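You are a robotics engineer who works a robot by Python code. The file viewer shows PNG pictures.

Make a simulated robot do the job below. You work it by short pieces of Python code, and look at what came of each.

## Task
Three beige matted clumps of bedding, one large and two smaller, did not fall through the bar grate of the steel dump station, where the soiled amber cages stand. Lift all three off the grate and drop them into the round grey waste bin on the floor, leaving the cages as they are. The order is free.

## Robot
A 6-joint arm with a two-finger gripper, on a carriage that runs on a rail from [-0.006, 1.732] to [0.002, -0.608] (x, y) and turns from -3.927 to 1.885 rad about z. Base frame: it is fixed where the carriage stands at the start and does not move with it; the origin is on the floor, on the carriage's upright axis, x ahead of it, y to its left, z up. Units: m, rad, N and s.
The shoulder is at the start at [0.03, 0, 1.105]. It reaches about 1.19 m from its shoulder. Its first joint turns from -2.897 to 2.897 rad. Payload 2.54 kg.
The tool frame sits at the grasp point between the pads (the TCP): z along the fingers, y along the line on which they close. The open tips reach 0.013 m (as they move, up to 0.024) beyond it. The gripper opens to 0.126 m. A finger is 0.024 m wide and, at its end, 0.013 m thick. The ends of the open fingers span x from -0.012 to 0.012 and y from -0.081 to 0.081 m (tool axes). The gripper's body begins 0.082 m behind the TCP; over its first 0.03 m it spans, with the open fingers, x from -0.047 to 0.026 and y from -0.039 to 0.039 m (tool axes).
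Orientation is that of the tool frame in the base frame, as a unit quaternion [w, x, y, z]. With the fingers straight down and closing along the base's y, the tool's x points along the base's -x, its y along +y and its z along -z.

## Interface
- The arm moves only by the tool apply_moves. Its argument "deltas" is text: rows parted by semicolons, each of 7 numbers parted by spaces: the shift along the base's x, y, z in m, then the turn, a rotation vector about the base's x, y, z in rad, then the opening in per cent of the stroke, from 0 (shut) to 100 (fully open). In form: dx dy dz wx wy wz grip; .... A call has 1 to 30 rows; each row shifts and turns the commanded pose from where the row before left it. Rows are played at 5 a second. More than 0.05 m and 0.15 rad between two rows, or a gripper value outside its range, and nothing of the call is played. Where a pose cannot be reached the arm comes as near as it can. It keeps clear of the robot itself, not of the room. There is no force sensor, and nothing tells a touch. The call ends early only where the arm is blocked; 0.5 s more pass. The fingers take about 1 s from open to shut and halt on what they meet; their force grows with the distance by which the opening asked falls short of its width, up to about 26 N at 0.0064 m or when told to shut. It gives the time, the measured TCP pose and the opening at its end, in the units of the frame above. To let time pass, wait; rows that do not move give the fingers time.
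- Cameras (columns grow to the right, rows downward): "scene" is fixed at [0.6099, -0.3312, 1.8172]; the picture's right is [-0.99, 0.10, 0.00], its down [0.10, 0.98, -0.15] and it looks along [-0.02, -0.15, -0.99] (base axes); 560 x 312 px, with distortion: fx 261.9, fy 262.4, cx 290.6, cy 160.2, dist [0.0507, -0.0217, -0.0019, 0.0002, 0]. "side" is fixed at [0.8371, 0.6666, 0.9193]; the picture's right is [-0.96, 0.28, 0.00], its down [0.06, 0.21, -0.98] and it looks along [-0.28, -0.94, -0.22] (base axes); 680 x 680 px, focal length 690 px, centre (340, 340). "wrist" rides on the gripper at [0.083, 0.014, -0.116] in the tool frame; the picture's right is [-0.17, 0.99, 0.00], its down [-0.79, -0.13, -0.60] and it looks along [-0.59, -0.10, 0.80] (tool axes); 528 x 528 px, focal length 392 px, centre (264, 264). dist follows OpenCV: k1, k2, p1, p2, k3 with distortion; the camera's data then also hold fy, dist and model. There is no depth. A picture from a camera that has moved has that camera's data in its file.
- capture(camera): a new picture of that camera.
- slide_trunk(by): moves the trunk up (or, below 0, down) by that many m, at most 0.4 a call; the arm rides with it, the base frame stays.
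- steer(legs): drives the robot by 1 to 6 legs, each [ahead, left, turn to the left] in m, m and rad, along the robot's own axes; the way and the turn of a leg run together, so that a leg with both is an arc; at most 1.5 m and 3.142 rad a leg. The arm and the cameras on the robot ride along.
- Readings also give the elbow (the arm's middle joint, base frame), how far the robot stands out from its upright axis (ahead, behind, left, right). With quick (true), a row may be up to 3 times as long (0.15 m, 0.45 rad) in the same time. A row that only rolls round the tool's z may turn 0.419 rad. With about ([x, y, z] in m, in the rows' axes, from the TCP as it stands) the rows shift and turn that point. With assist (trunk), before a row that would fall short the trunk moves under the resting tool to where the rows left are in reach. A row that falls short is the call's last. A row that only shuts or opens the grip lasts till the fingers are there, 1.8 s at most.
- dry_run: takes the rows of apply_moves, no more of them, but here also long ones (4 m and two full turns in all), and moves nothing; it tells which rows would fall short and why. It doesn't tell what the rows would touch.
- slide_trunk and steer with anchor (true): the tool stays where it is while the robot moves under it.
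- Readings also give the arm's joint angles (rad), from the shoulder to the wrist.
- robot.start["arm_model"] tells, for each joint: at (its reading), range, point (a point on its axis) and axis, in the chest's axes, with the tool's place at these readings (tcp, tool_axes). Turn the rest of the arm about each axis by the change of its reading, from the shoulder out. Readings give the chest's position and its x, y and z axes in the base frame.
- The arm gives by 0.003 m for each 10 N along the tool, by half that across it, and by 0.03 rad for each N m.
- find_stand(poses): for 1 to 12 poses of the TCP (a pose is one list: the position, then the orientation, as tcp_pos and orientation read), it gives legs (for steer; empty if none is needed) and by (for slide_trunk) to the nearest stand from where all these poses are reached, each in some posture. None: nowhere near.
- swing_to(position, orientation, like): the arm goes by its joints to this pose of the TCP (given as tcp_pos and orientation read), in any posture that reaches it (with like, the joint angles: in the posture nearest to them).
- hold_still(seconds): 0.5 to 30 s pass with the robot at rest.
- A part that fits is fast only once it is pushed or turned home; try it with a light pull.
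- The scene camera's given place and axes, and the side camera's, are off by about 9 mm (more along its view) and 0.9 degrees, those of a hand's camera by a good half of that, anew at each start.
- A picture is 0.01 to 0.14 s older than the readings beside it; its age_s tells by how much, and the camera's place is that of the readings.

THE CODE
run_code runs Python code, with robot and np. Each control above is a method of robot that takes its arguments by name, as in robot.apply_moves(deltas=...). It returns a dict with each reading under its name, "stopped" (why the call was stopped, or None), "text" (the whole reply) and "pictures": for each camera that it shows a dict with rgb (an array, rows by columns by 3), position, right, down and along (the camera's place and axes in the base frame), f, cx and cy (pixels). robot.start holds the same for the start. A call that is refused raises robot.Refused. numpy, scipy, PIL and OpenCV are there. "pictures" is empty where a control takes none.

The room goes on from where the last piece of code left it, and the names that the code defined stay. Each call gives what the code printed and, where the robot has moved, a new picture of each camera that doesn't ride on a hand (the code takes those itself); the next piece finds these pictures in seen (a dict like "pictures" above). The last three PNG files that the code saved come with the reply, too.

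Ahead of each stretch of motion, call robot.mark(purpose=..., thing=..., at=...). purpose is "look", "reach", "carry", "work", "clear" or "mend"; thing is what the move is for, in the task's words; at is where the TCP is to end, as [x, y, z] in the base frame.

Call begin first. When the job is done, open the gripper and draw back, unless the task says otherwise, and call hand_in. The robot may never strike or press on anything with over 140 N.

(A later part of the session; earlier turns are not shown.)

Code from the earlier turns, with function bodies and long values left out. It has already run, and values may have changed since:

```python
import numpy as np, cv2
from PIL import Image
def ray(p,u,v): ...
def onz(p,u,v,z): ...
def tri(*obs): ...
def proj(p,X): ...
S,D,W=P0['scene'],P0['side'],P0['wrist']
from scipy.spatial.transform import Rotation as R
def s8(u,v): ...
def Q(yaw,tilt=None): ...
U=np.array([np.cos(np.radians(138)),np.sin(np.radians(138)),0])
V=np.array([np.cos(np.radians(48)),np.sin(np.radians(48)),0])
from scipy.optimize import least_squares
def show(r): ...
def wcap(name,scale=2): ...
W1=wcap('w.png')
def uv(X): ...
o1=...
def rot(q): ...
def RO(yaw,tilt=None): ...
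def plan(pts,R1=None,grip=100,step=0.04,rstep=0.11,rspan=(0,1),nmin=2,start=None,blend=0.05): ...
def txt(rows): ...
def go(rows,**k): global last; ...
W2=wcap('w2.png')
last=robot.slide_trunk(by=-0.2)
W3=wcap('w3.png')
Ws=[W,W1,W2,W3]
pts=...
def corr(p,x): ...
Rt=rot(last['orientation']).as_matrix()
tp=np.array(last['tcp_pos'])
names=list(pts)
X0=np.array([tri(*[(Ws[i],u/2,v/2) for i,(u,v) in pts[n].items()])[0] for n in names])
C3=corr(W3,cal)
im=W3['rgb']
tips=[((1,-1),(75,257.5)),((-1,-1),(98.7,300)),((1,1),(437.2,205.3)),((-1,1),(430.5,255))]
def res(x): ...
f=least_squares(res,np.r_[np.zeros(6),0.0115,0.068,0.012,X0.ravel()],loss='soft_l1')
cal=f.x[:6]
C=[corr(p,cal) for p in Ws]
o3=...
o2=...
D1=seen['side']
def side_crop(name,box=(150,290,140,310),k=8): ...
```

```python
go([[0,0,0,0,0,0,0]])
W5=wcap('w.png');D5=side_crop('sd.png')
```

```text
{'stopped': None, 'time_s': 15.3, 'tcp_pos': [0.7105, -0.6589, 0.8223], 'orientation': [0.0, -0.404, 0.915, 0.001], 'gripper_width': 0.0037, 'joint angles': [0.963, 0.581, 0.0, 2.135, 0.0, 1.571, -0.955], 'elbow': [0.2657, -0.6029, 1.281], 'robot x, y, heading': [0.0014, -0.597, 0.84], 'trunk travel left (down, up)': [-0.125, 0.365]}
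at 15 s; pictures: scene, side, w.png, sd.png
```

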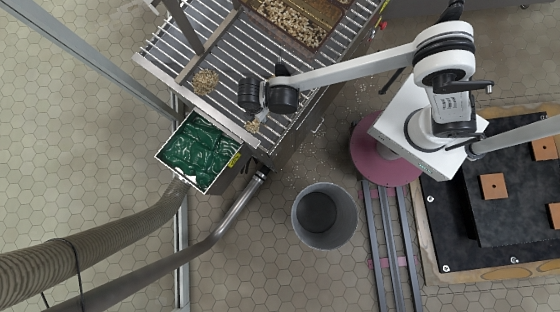

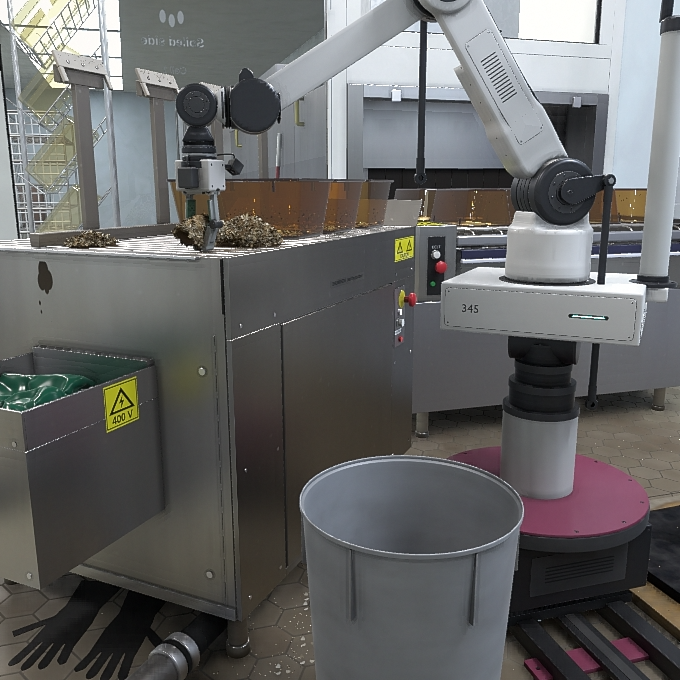

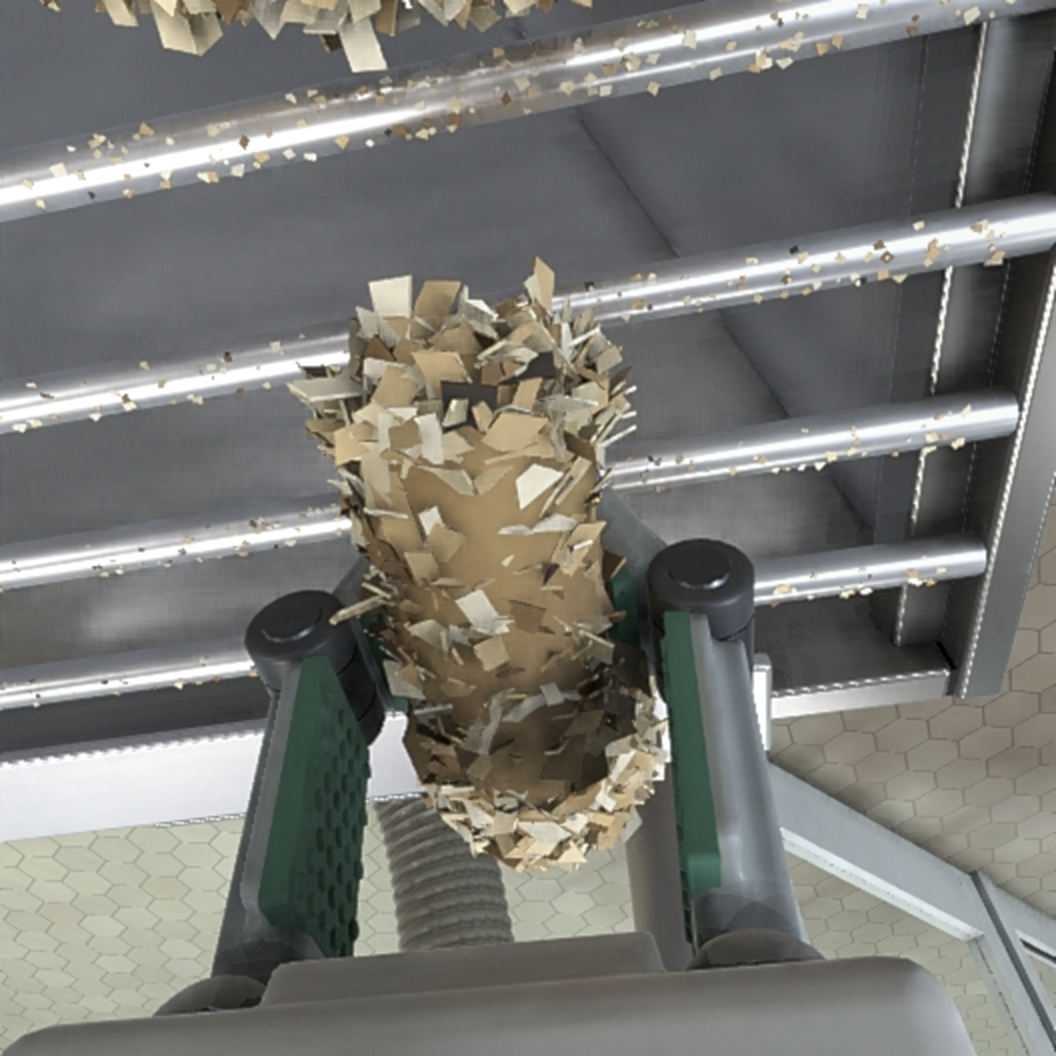

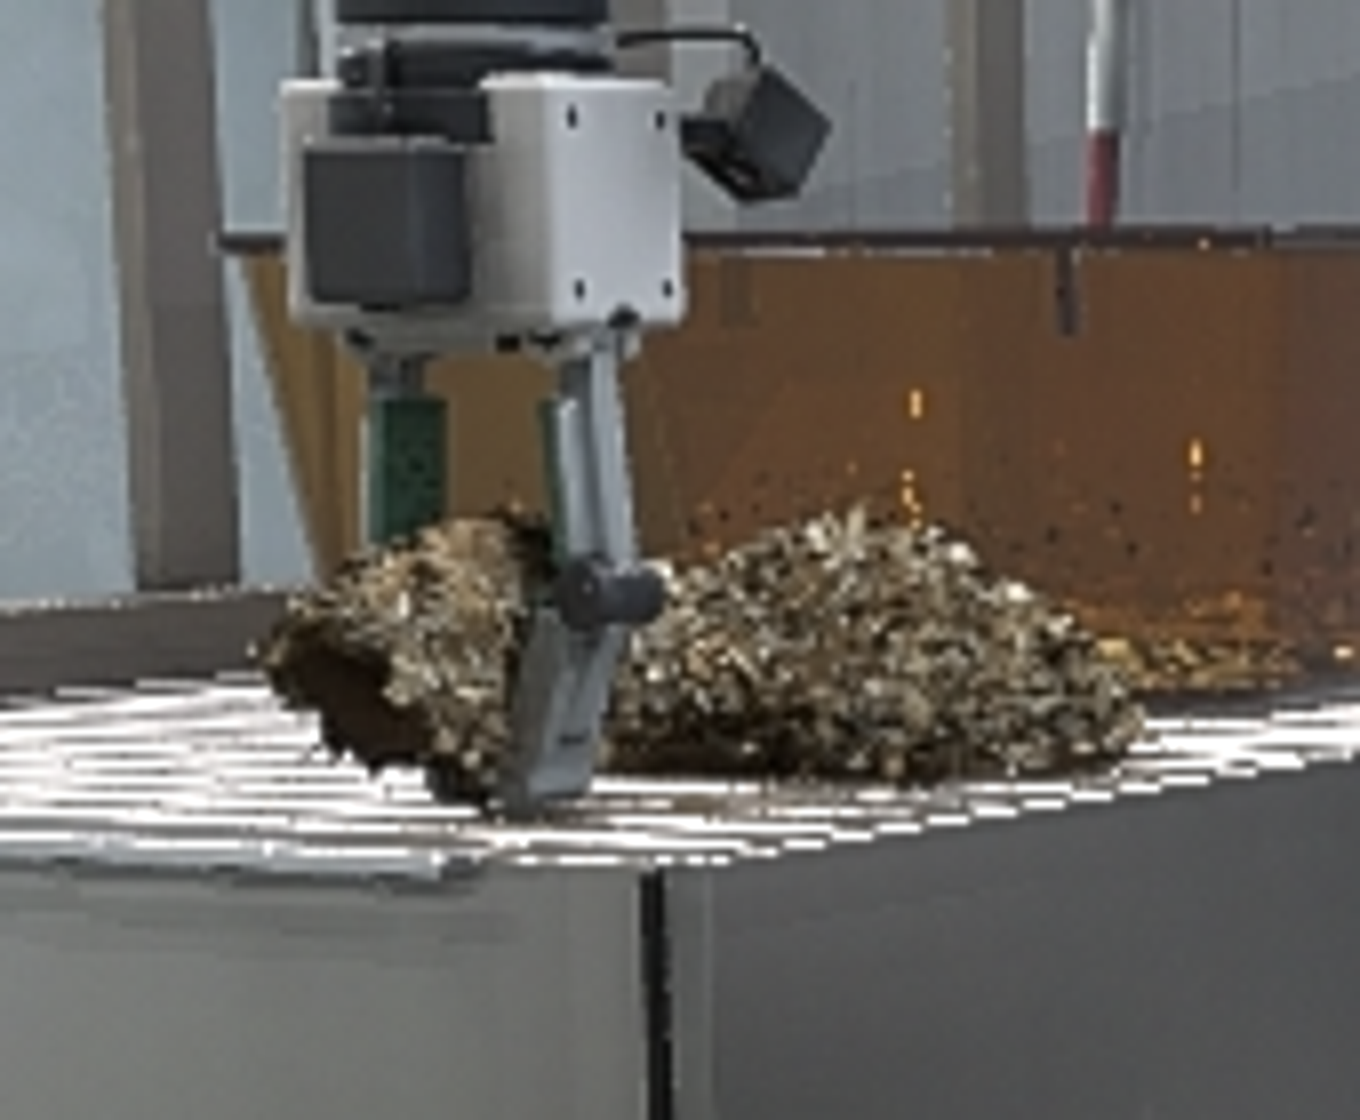

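```python
BIN=np.array([0.45,-0.24])
robot.mark(purpose='carry',thing='the nearer small clump of bedding',at=[0.45,-0.24,0.55])
go(plan([[0.705,-0.650,0.89]],None,grip=0,step=0.025))
W6=wcap('w.png');D6=side_crop('sd.png',(130,270,140,310))
for z in (0.56,0.54,0.52):
    rows=plan([[0.56,-0.44,0.89],[0.45,-0.24,0.72],[0.45,-0.24,z]],None,grip=0,blend=0.12)
    print(z,len(rows),robot.dry_run(deltas=txt(rows))['text'])
```

```text
{'stopped': None, 'time_s': 16.6, 'tcp_pos': [0.7072, -0.6478, 0.8858], 'orientation': [0.0, -0.404, 0.915, 0.001], 'gripper_width': 0.0028, 'joint angles': [0.951, 0.503, 0.0, 2.005, 0.0, 1.571, -0.944], 'elbow': [0.238, -0.5948, 1.3], 'robot x, y, heading': [0.0014, -0.597, 0.84], 'trunk travel left (down, up)': [-0.125, 0.365]}
0.56 19 every row is in reach
0.54 19 would fall short: row 19 (row 19: joint 3 at its end (1 is at the shoulder); short by 0.007 m and 0.0 rad; the last pose is in reach with the trunk moved by -0.05 m; with assist the robot looks for a place from which the rows are in reach)
0.52 20 would fall short: row 19, 20 (row 19: joint 3 at its end (1 is at the shoulder); short by 0.011 m and 0.0 rad; the last pose is in reach with the trunk moved by -0.05 m; with assist the robot looks for a place from which the rows are in reach)
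at 17 s; pictures: scene, side, w.png, sd.png
```

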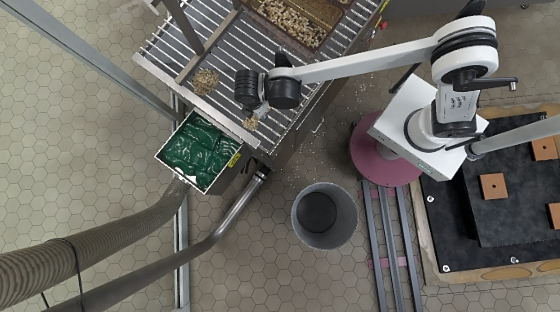

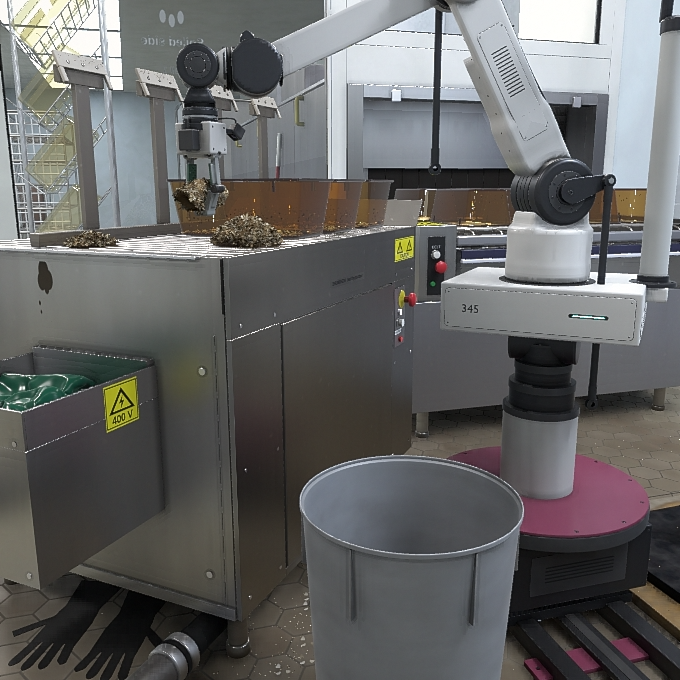

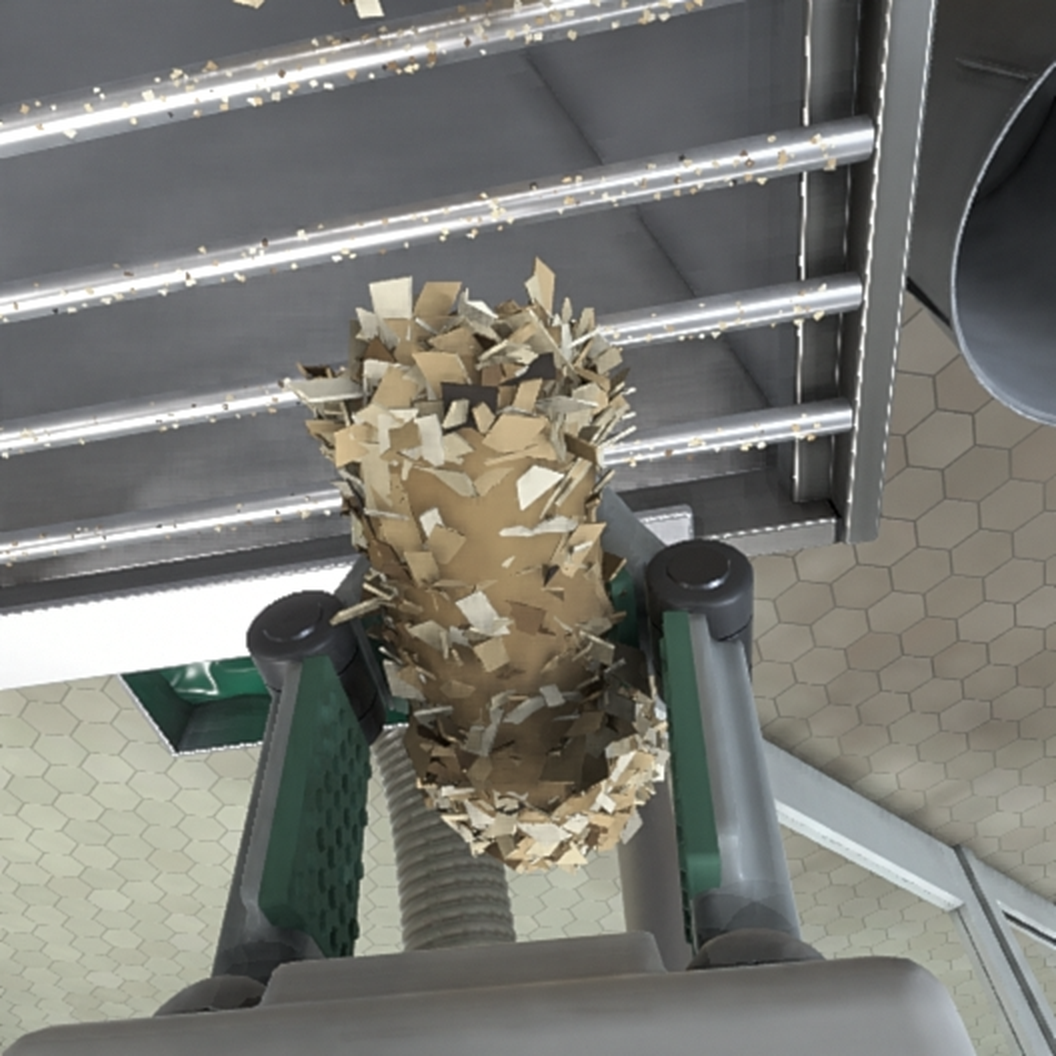

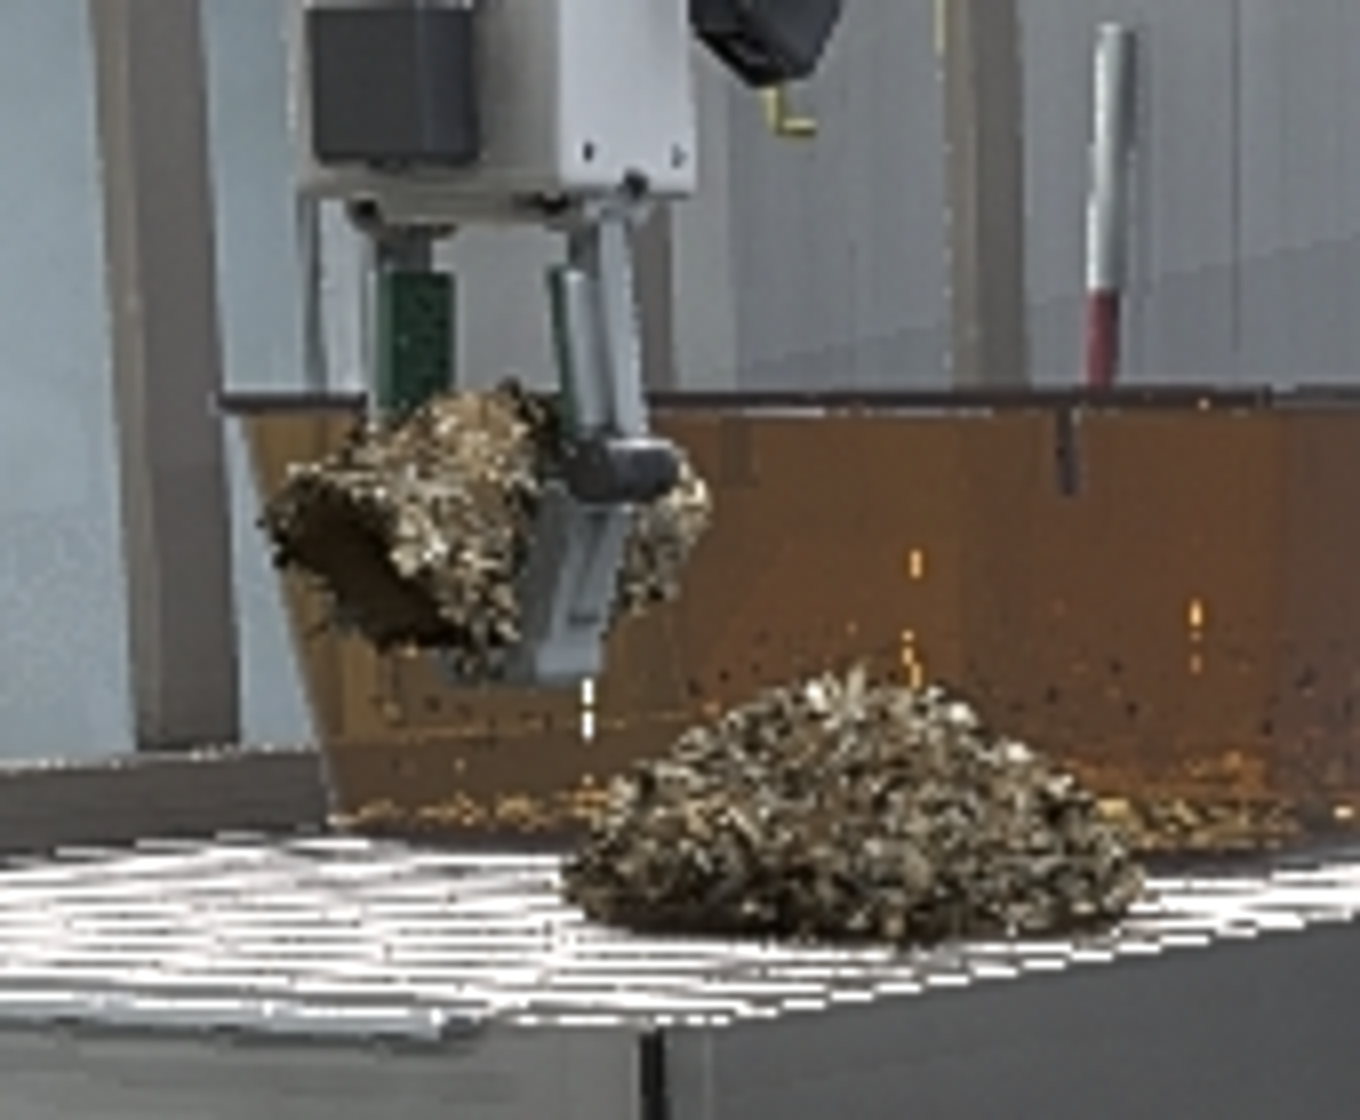

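```python
obs=[(C[0],u/2,v/2) for u,v in [(588,325),(942,265),(780,127),(740,465),(650,190),(880,395)]]
obs+=[(C[1],u/2,v/2) for u,v in [(732,410),(930,232),(800,285),(830,524),(1020,250),(770,495),(1000,465)]]
obs+=[(D,u,v) for u,v in [(300,500),(523,505),(410,457),(410,557)]]
def resb(x): return [np.linalg.norm(onz(p,u,v,x[2])[:2]-x[:2])-x[3] for p,u,v in obs]
rb=least_squares(resb,[0.45,-0.23,0.46,0.165]);print(rb.x,np.round(rb.fun,3))
BIN=np.array([0.447,-0.236])
rows=plan([[0.58,-0.45,0.885],[BIN[0],BIN[1],0.70],[BIN[0],BIN[1],0.56]],None,grip=0,blend=0.12)
t=robot.dry_run(deltas=txt(rows))['text'];print(t)
if t.startswith('every') and np.linalg.norm(rb.x[:2]-BIN)<0.025:
    go(rows);W7=wcap('w.png')
```

```text
[ 0.45098222 -0.23921098  0.44779669  0.16797727] [-0.004  0.008 -0.     0.002 -0.004  0.001 -0.001  0.002  0.004 -0.004
  0.004 -0.008 -0.002  0.008 -0.006  0.002  0.001]
every row is in reach
{'stopped': None, 'time_s': 20.8, 'tcp_pos': [0.4467, -0.2344, 0.5615], 'orientation': [0.0, -0.404, 0.915, 0.001], 'gripper_width': 0.0028, 'joint angles': [0.169, 0.86, 0.0, 2.889, 0.0, 1.571, -0.162], 'elbow': [0.2882, -0.3609, 1.1944], 'robot x, y, heading': [0.0014, -0.597, 0.84], 'trunk travel left (down, up)': [-0.125, 0.365]}
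at 21 s; pictures: scene, side, w.png
```

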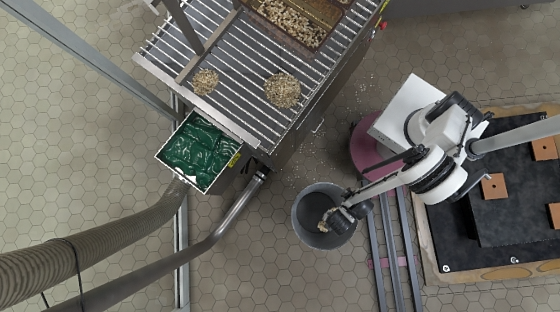

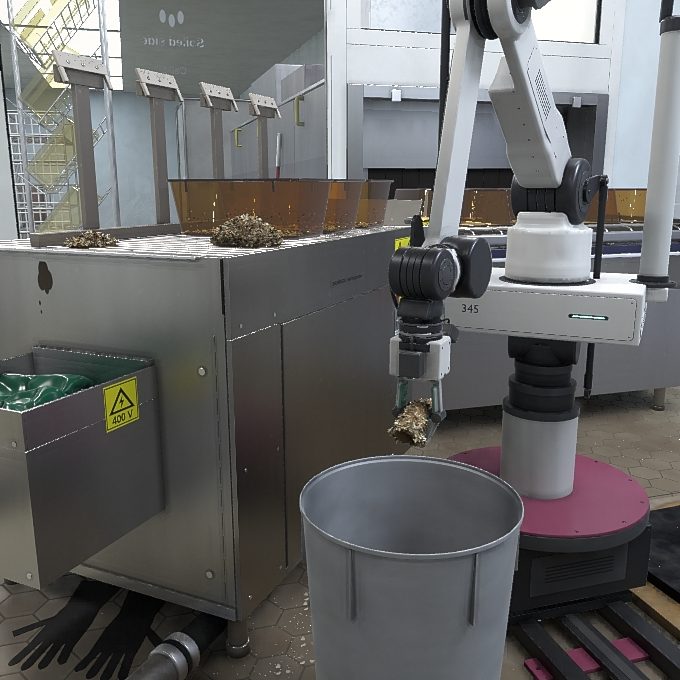

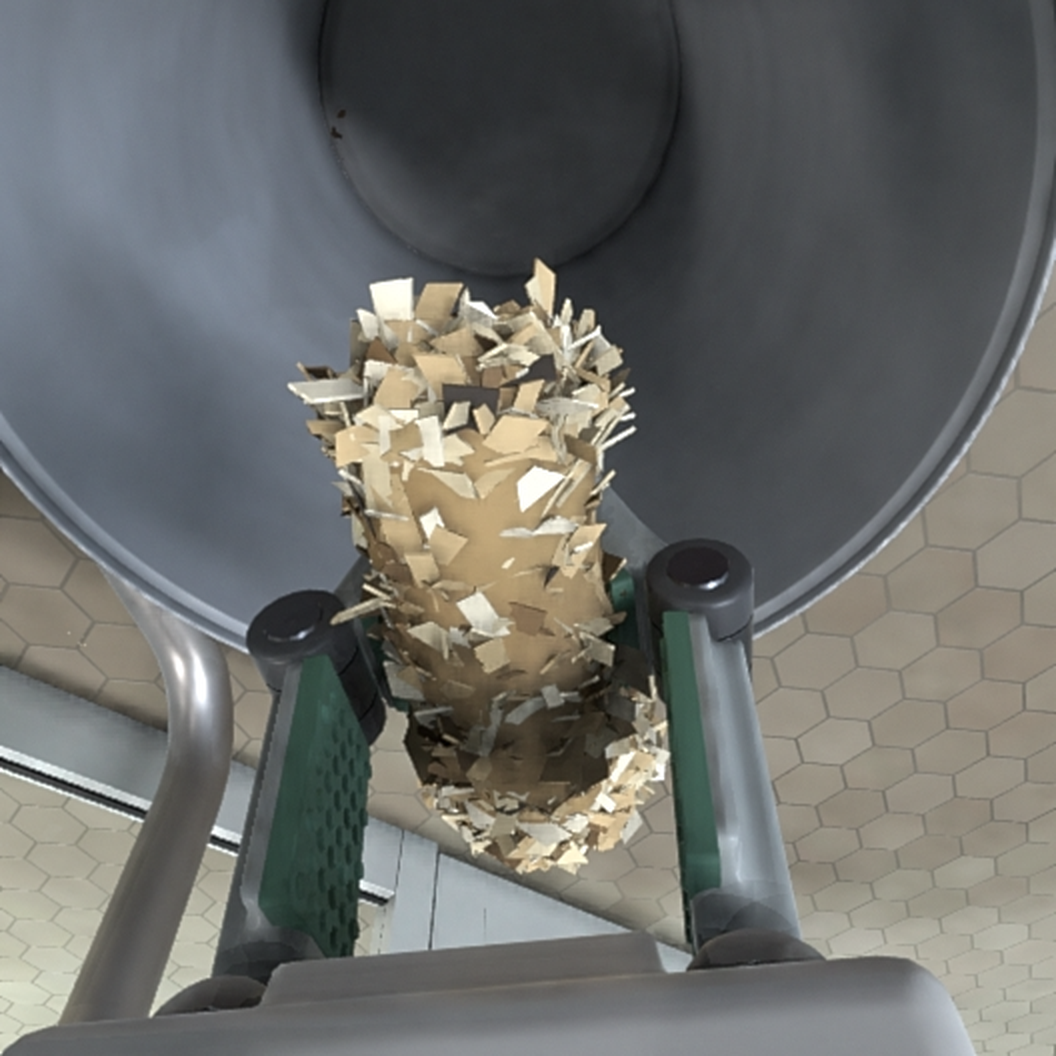

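```python
robot.mark(purpose='clear',thing='the nearer small clump of bedding',at=[0.447,-0.235,0.56])
go([[0,0,0,0,0,0,100]])
W8=wcap('w.png')
```

```text
{'stopped': None, 'time_s': 22.2, 'tcp_pos': [0.4468, -0.2343, 0.5614], 'orientation': [0.0, -0.404, 0.915, 0.001], 'gripper_width': 0.124, 'joint angles': [0.169, 0.86, 0.0, 2.889, 0.0, 1.571, -0.162], 'elbow': [0.2882, -0.3609, 1.1944], 'robot x, y, heading': [0.0014, -0.597, 0.84], 'trunk travel left (down, up)': [-0.125, 0.365]}
at 22 s; pictures: scene, side, w.png
```

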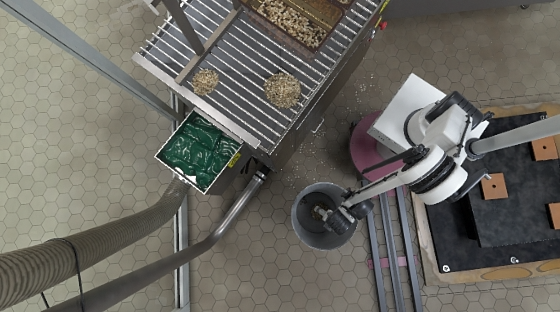

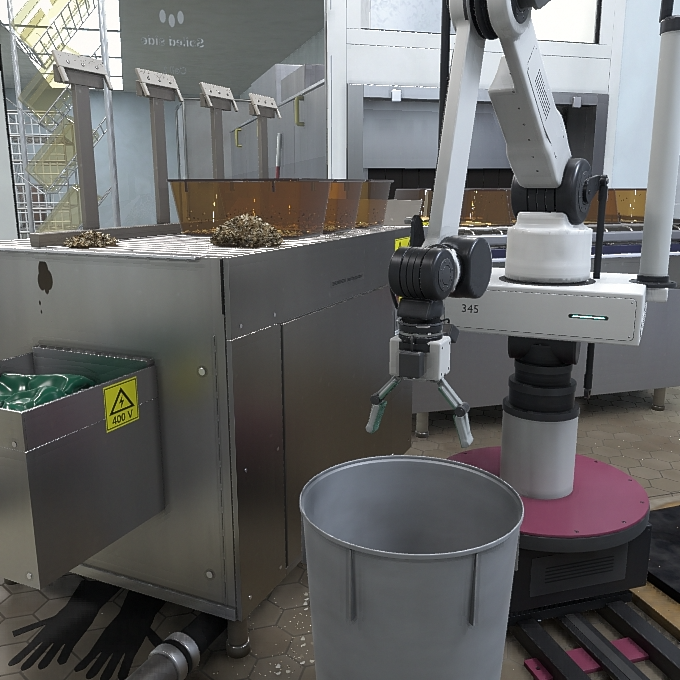

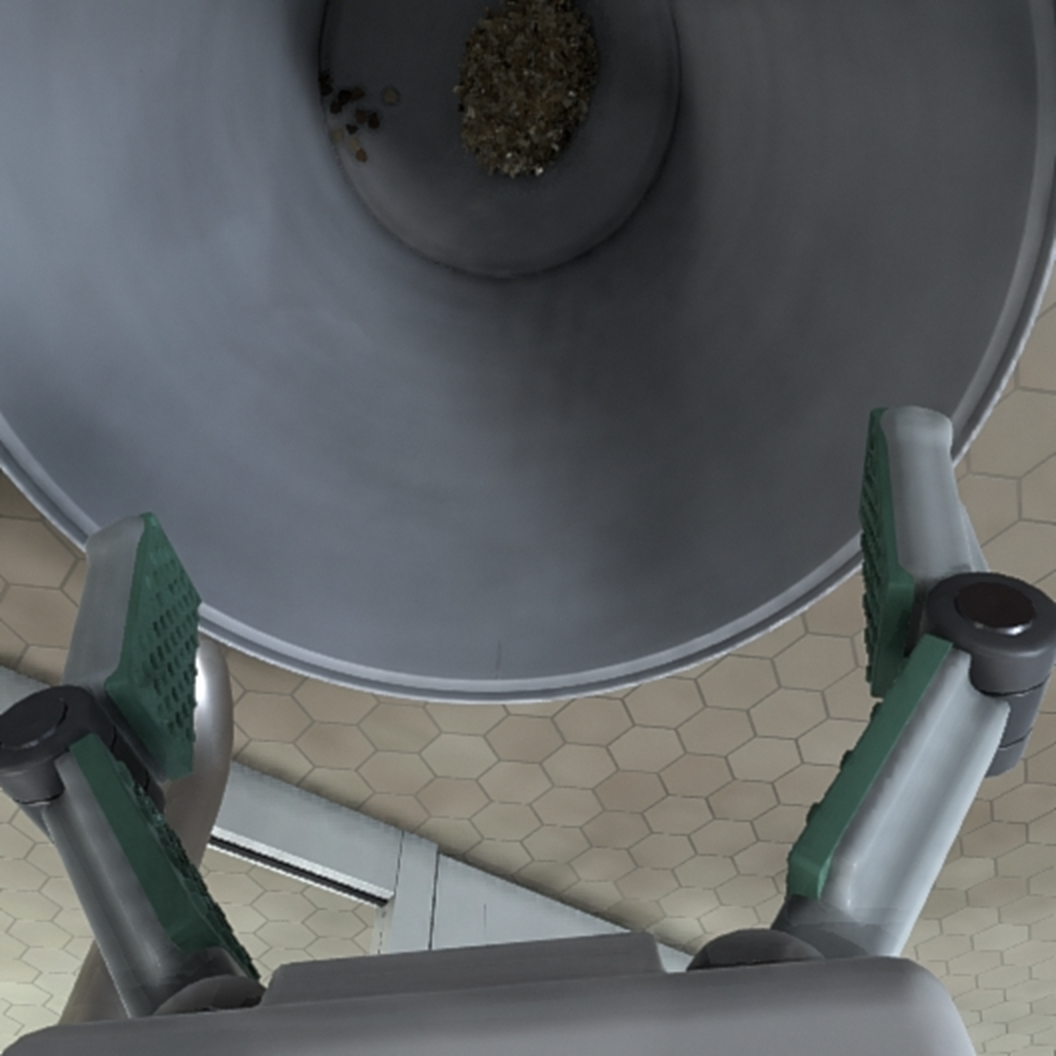

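```python
cg=onz(C[1],188/2,68/2,0.928);print('cage corner',cg,uv(cg), uv(onz(C[1],0,106/2,0.928)))
X,e=tri((C[1],188/2,68/2),(D,1325/4,130+203/4));print(X,e,uv(X))
robot.mark(purpose='reach',thing='the large clump of bedding',at=[0.611,-0.768,0.822])
rows=plan([[0.47,-0.33,0.78],[0.565,-0.62,0.95],[0.611,-0.768,0.945],[0.611,-0.768,0.895]],RO(48),grip=100,blend=[0.12,0.08,0.04],step=0.045)
t=robot.dry_run(deltas=txt(rows))['text'];print(t,len(rows))
pp=np.array(last['tcp_pos'])+np.cumsum(np.array(rows)[:,:3],0);print(np.c_[uv(pp),pp[:,2]].round(3))
if t.startswith('every') and uv(cg)[1]<-0.30:
    go(rows);W9=wcap('w.png');D9=side_crop('sd.png',(130,270,160,330))
```

```text
cage corner [ 0.48759107 -0.83671625  0.928     ] [-0.92222323 -0.29553925] [-0.97780223 -0.29479001]
[ 0.4512 -0.8241  0.9376] [0.0332, 0.0332] [-0.88673748 -0.31051392]
every row is in reach 19
[[-0.495  0.121  0.577]
 [-0.507  0.113  0.61 ]
 [-0.522  0.102  0.65 ]
 [-0.537  0.092  0.69 ]
 [-0.556  0.08   0.728]
 [-0.579  0.065  0.763]
 [-0.606  0.049  0.794]
 [-0.636  0.031  0.82 ]
 [-0.669  0.013  0.843]
 [-0.702 -0.007  0.865]
 [-0.736 -0.026  0.886]
 [-0.769 -0.045  0.908]
 [-0.803 -0.065  0.927]
 [-0.84  -0.086  0.94 ]
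 [-0.877 -0.108  0.947]
 [-0.915 -0.13   0.947]
 [-0.952 -0.153  0.941]
 [-0.968 -0.162  0.913]
 [-0.968 -0.162  0.895]]
at 23 s; pictures: scene, side
```

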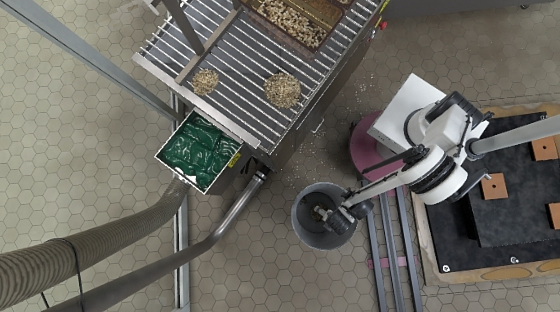

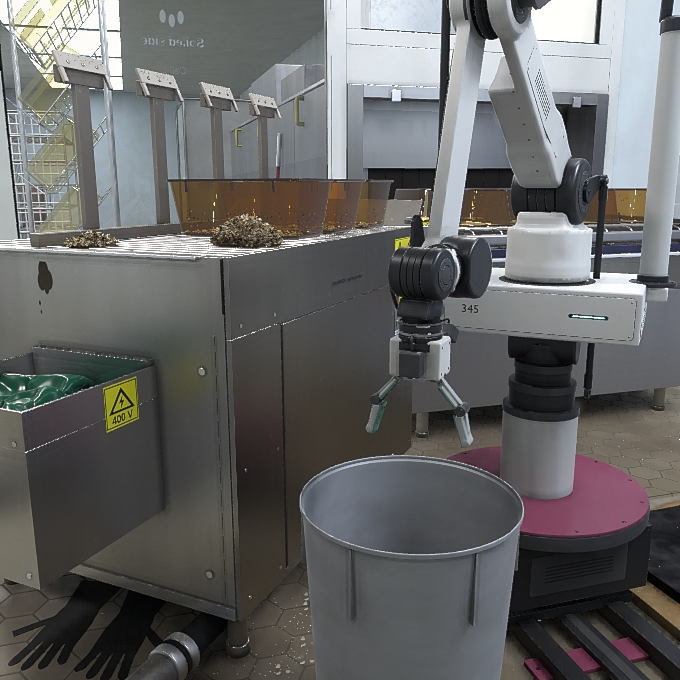

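```python
robot.mark(purpose='reach',thing='the large clump of bedding',at=[0.613,-0.766,0.822])
rows=plan([[0.47,-0.33,0.78],[0.565,-0.62,0.95],[0.613,-0.766,0.945],[0.613,-0.766,0.895]],RO(48),grip=100,blend=[0.12,0.08,0.04],step=0.045)
go(rows);W9=wcap('w.png');D9=side_crop('sd.png',(130,270,170,340))
```

```text
{'stopped': None, 'time_s': 26.9, 'tcp_pos': [0.6127, -0.7692, 0.8932], 'orientation': [-0.001, -0.404, 0.915, 0.001], 'gripper_width': 0.124, 'joint angles': [1.162, 0.363, 0.0, 2.059, 0.002, 1.571, -1.155], 'elbow': [0.1717, -0.6221, 1.3236], 'robot x, y, heading': [0.0014, -0.597, 0.84], 'trunk travel left (down, up)': [-0.125, 0.365]}
at 27 s; pictures: scene, side, w.png, sd.png
```

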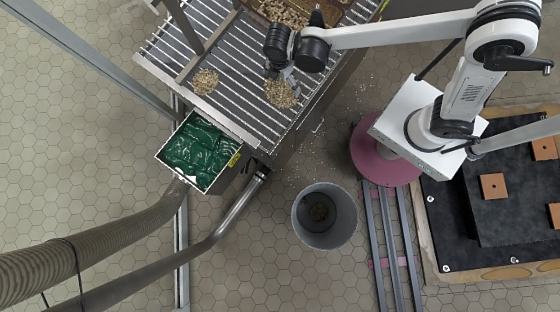

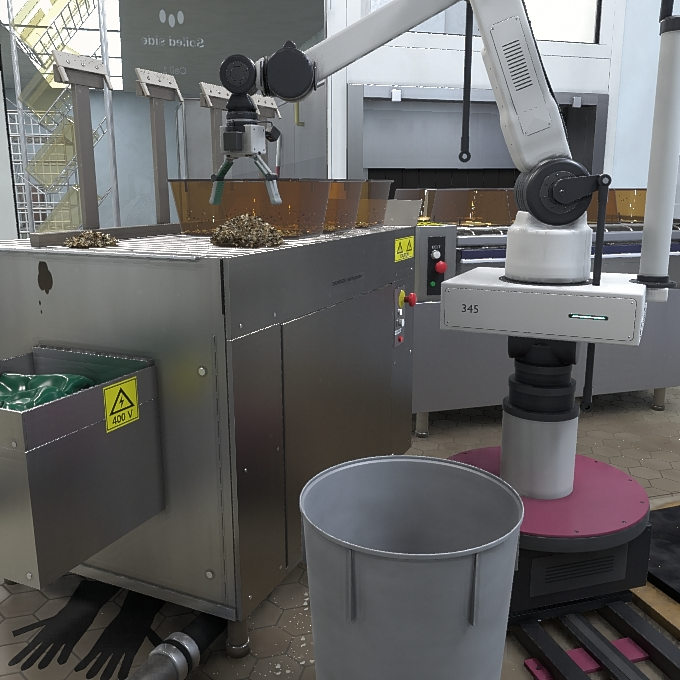

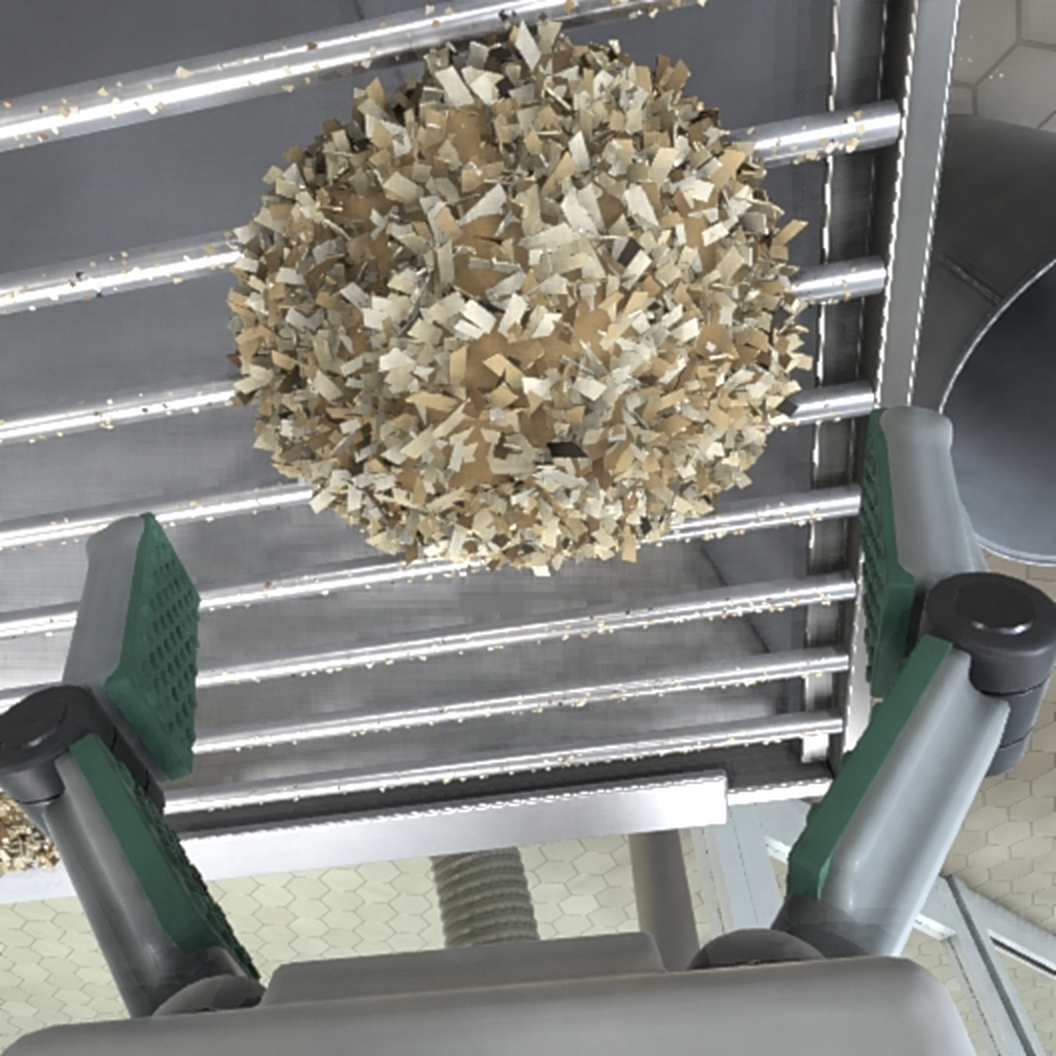

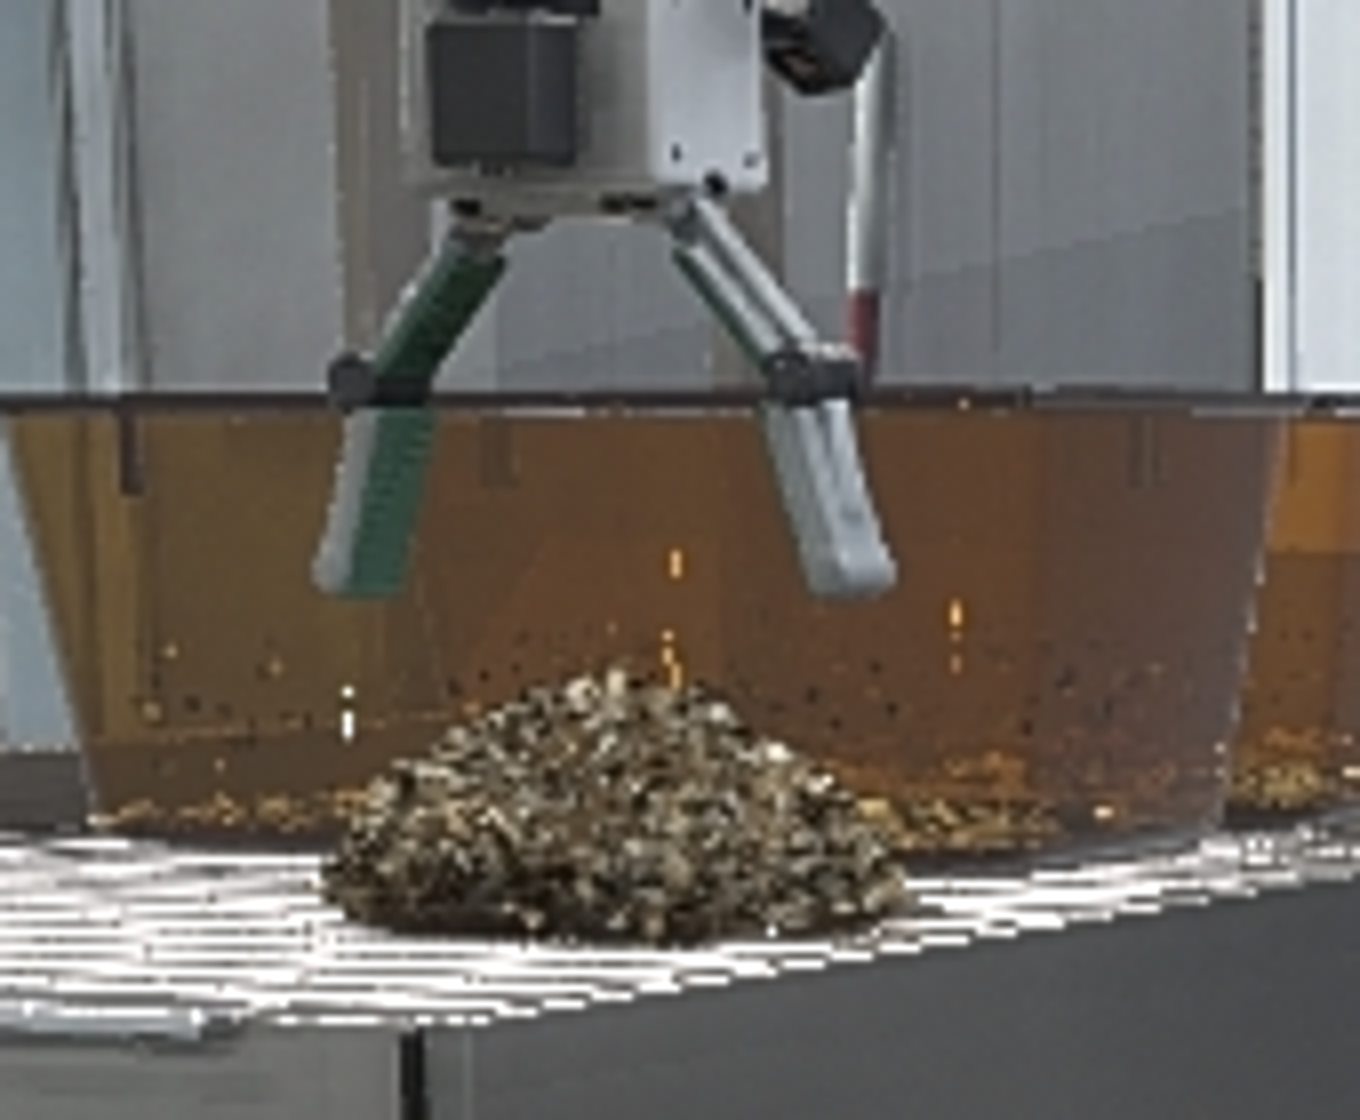

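```python
C9=corr(W9,cal)
o=[(228,300),(240,230),(290,150),(355,90),(430,50),(530,22),(610,45),(688,65),(750,140),(800,225),(808,360),(785,420),(750,485),(635,558),(545,572),(420,562),(315,508),(258,445),(232,365)]
p=np.array([onz(C9,u/2,v/2,0.815)[:2] for u,v in o]);q=uv(p);cuv=(q.max(0)+q.min(0))/2
print(q.min(0),q.max(0),cuv,np.ptp(q,axis=0),'tcp',uv(np.array(last['tcp_pos'])))
tgt=cuv[0]*U+max(cuv[1],-0.162)*V;tgt[2]=0.8225;print(tgt)
if np.linalg.norm(tgt[:2]-np.array(last['tcp_pos'][:2]))<0.012:
    robot.mark(purpose='reach',thing='the large clump of bedding',at=[float(x) for x in tgt])
    go(plan([tgt],None,step=0.022));W10=wcap('w.png');D10=side_crop('sd.png',(130,270,170,340))
```

```text
[-1.04320558 -0.23596022] [-0.89427295 -0.0926818 ] [-0.96873926 -0.16432101] [0.14893263 0.14327842] tcp [-0.9700201  -0.16165068]
[ 0.61151441 -0.76860255  0.8225    ]
{'stopped': None, 'time_s': 28.3, 'tcp_pos': [0.6122, -0.7666, 0.8235], 'orientation': [0.0, -0.404, 0.915, 0.001], 'gripper_width': 0.124, 'joint angles': [1.159, 0.445, 0.0, 2.22, 0.0, 1.571, -1.152], 'elbow': [0.2051, -0.6338, 1.3097], 'robot x, y, heading': [0.0014, -0.597, 0.84], 'trunk travel left (down, up)': [-0.125, 0.365]}
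at 28 s; pictures: scene, side, w.png, sd.png
```

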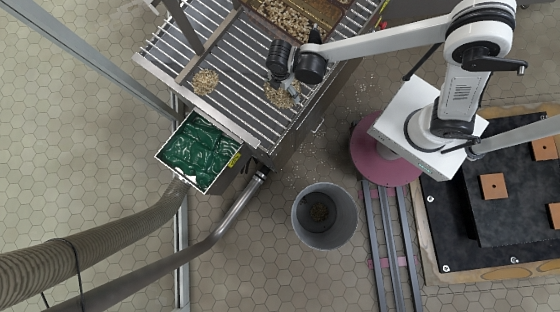

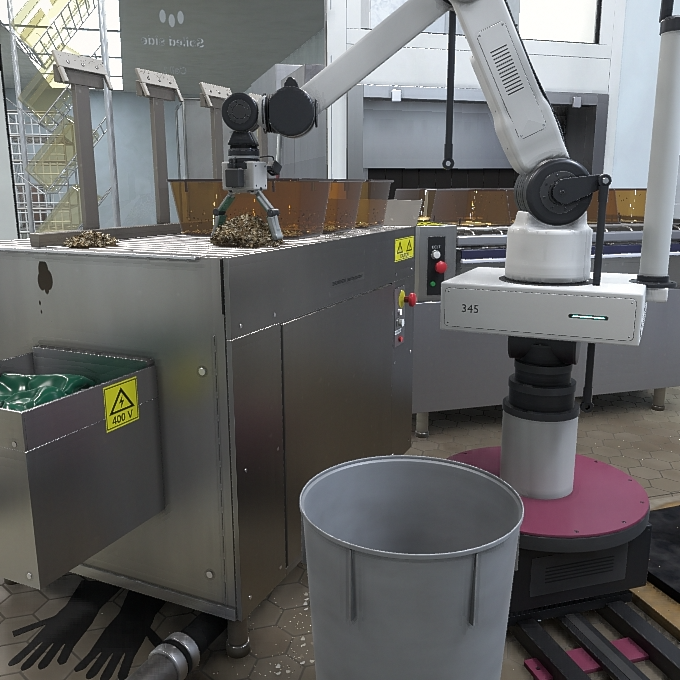

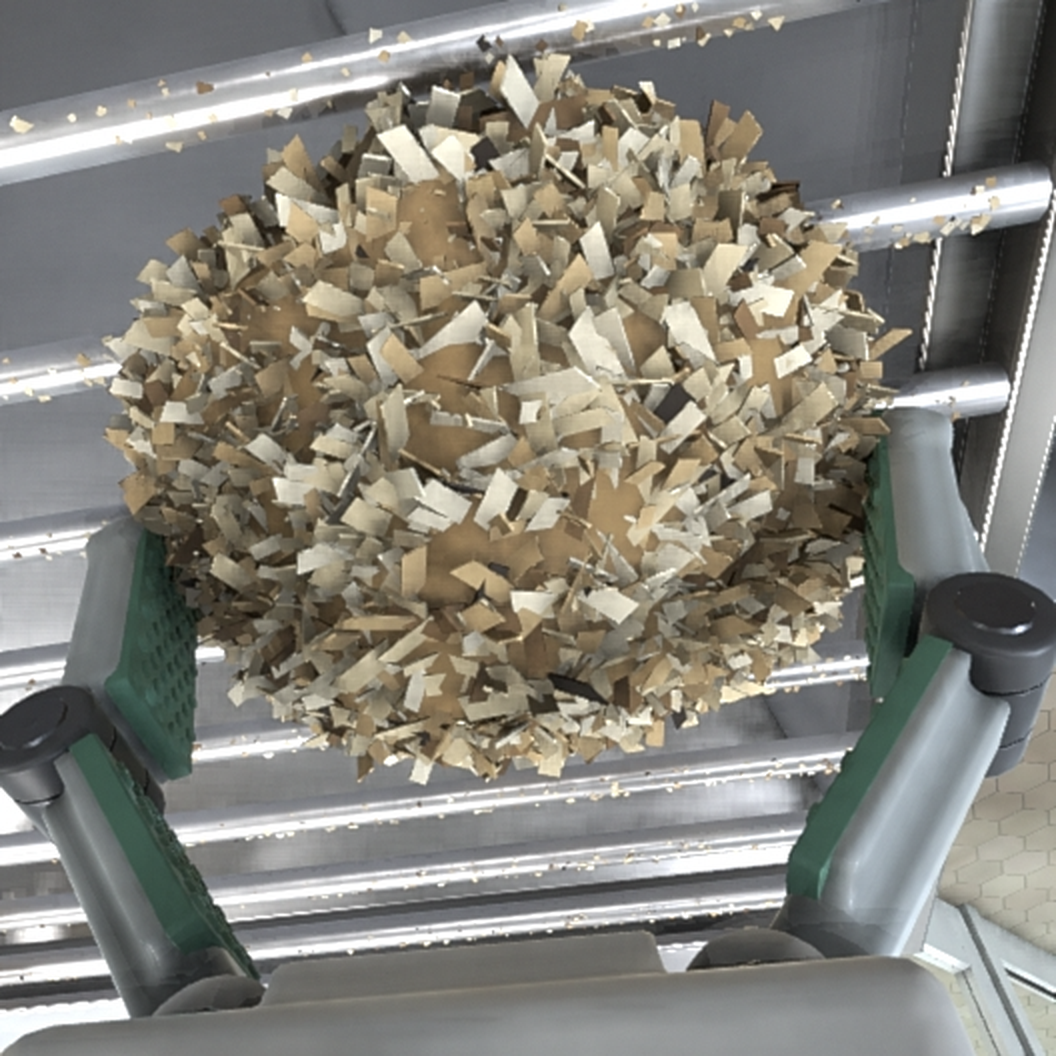

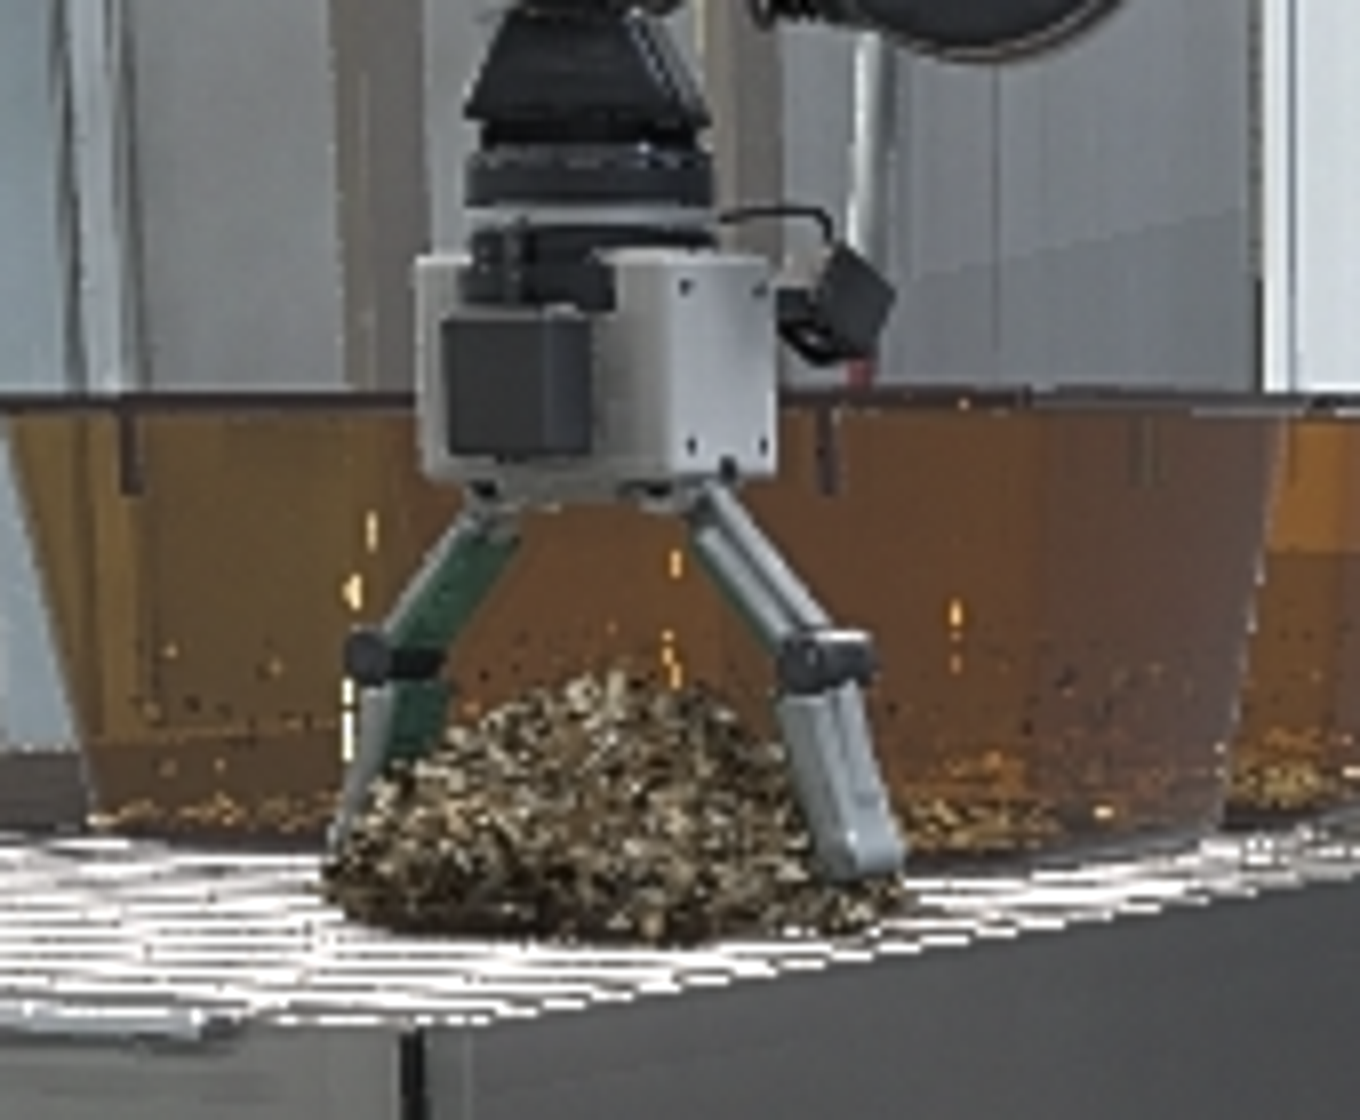

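```python
go([[0,0,0,0,0,0,0]])
W11=wcap('w0.png')
robot.mark(purpose='carry',thing='the large clump of bedding',at=[0.449,-0.237,0.565])
go(plan([[0.609,-0.757,0.90]],None,grip=0,step=0.025))
W12=wcap('w.png');D12=side_crop('sd.png',(130,270,170,340))
```

```text
{'stopped': None, 'time_s': 32.2, 'tcp_pos': [0.6117, -0.7667, 0.8238], 'orientation': [0.0, -0.407, 0.914, -0.002], 'gripper_width': 0.002, 'joint angles': [1.159, 0.442, 0.0, 2.22, -0.002, 1.567, -1.157], 'elbow': [0.2027, -0.6321, 1.3115], 'robot x, y, heading': [0.0014, -0.597, 0.84], 'trunk travel left (down, up)': [-0.125, 0.365]}
{'stopped': None, 'time_s': 33.7, 'tcp_pos': [0.6092, -0.7583, 0.8995], 'orientation': [0.001, -0.408, 0.913, -0.003], 'gripper_width': 0.0016, 'joint angles': [1.147, 0.337, 0.0, 2.051, -0.002, 1.567, -1.145], 'elbow': [0.1609, -0.6173, 1.3271], 'robot x, y, heading': [0.0014, -0.597, 0.84], 'trunk travel left (down, up)': [-0.125, 0.365]}
at 34 s; pictures: scene, side, w0.png, w.png, sd.png
```

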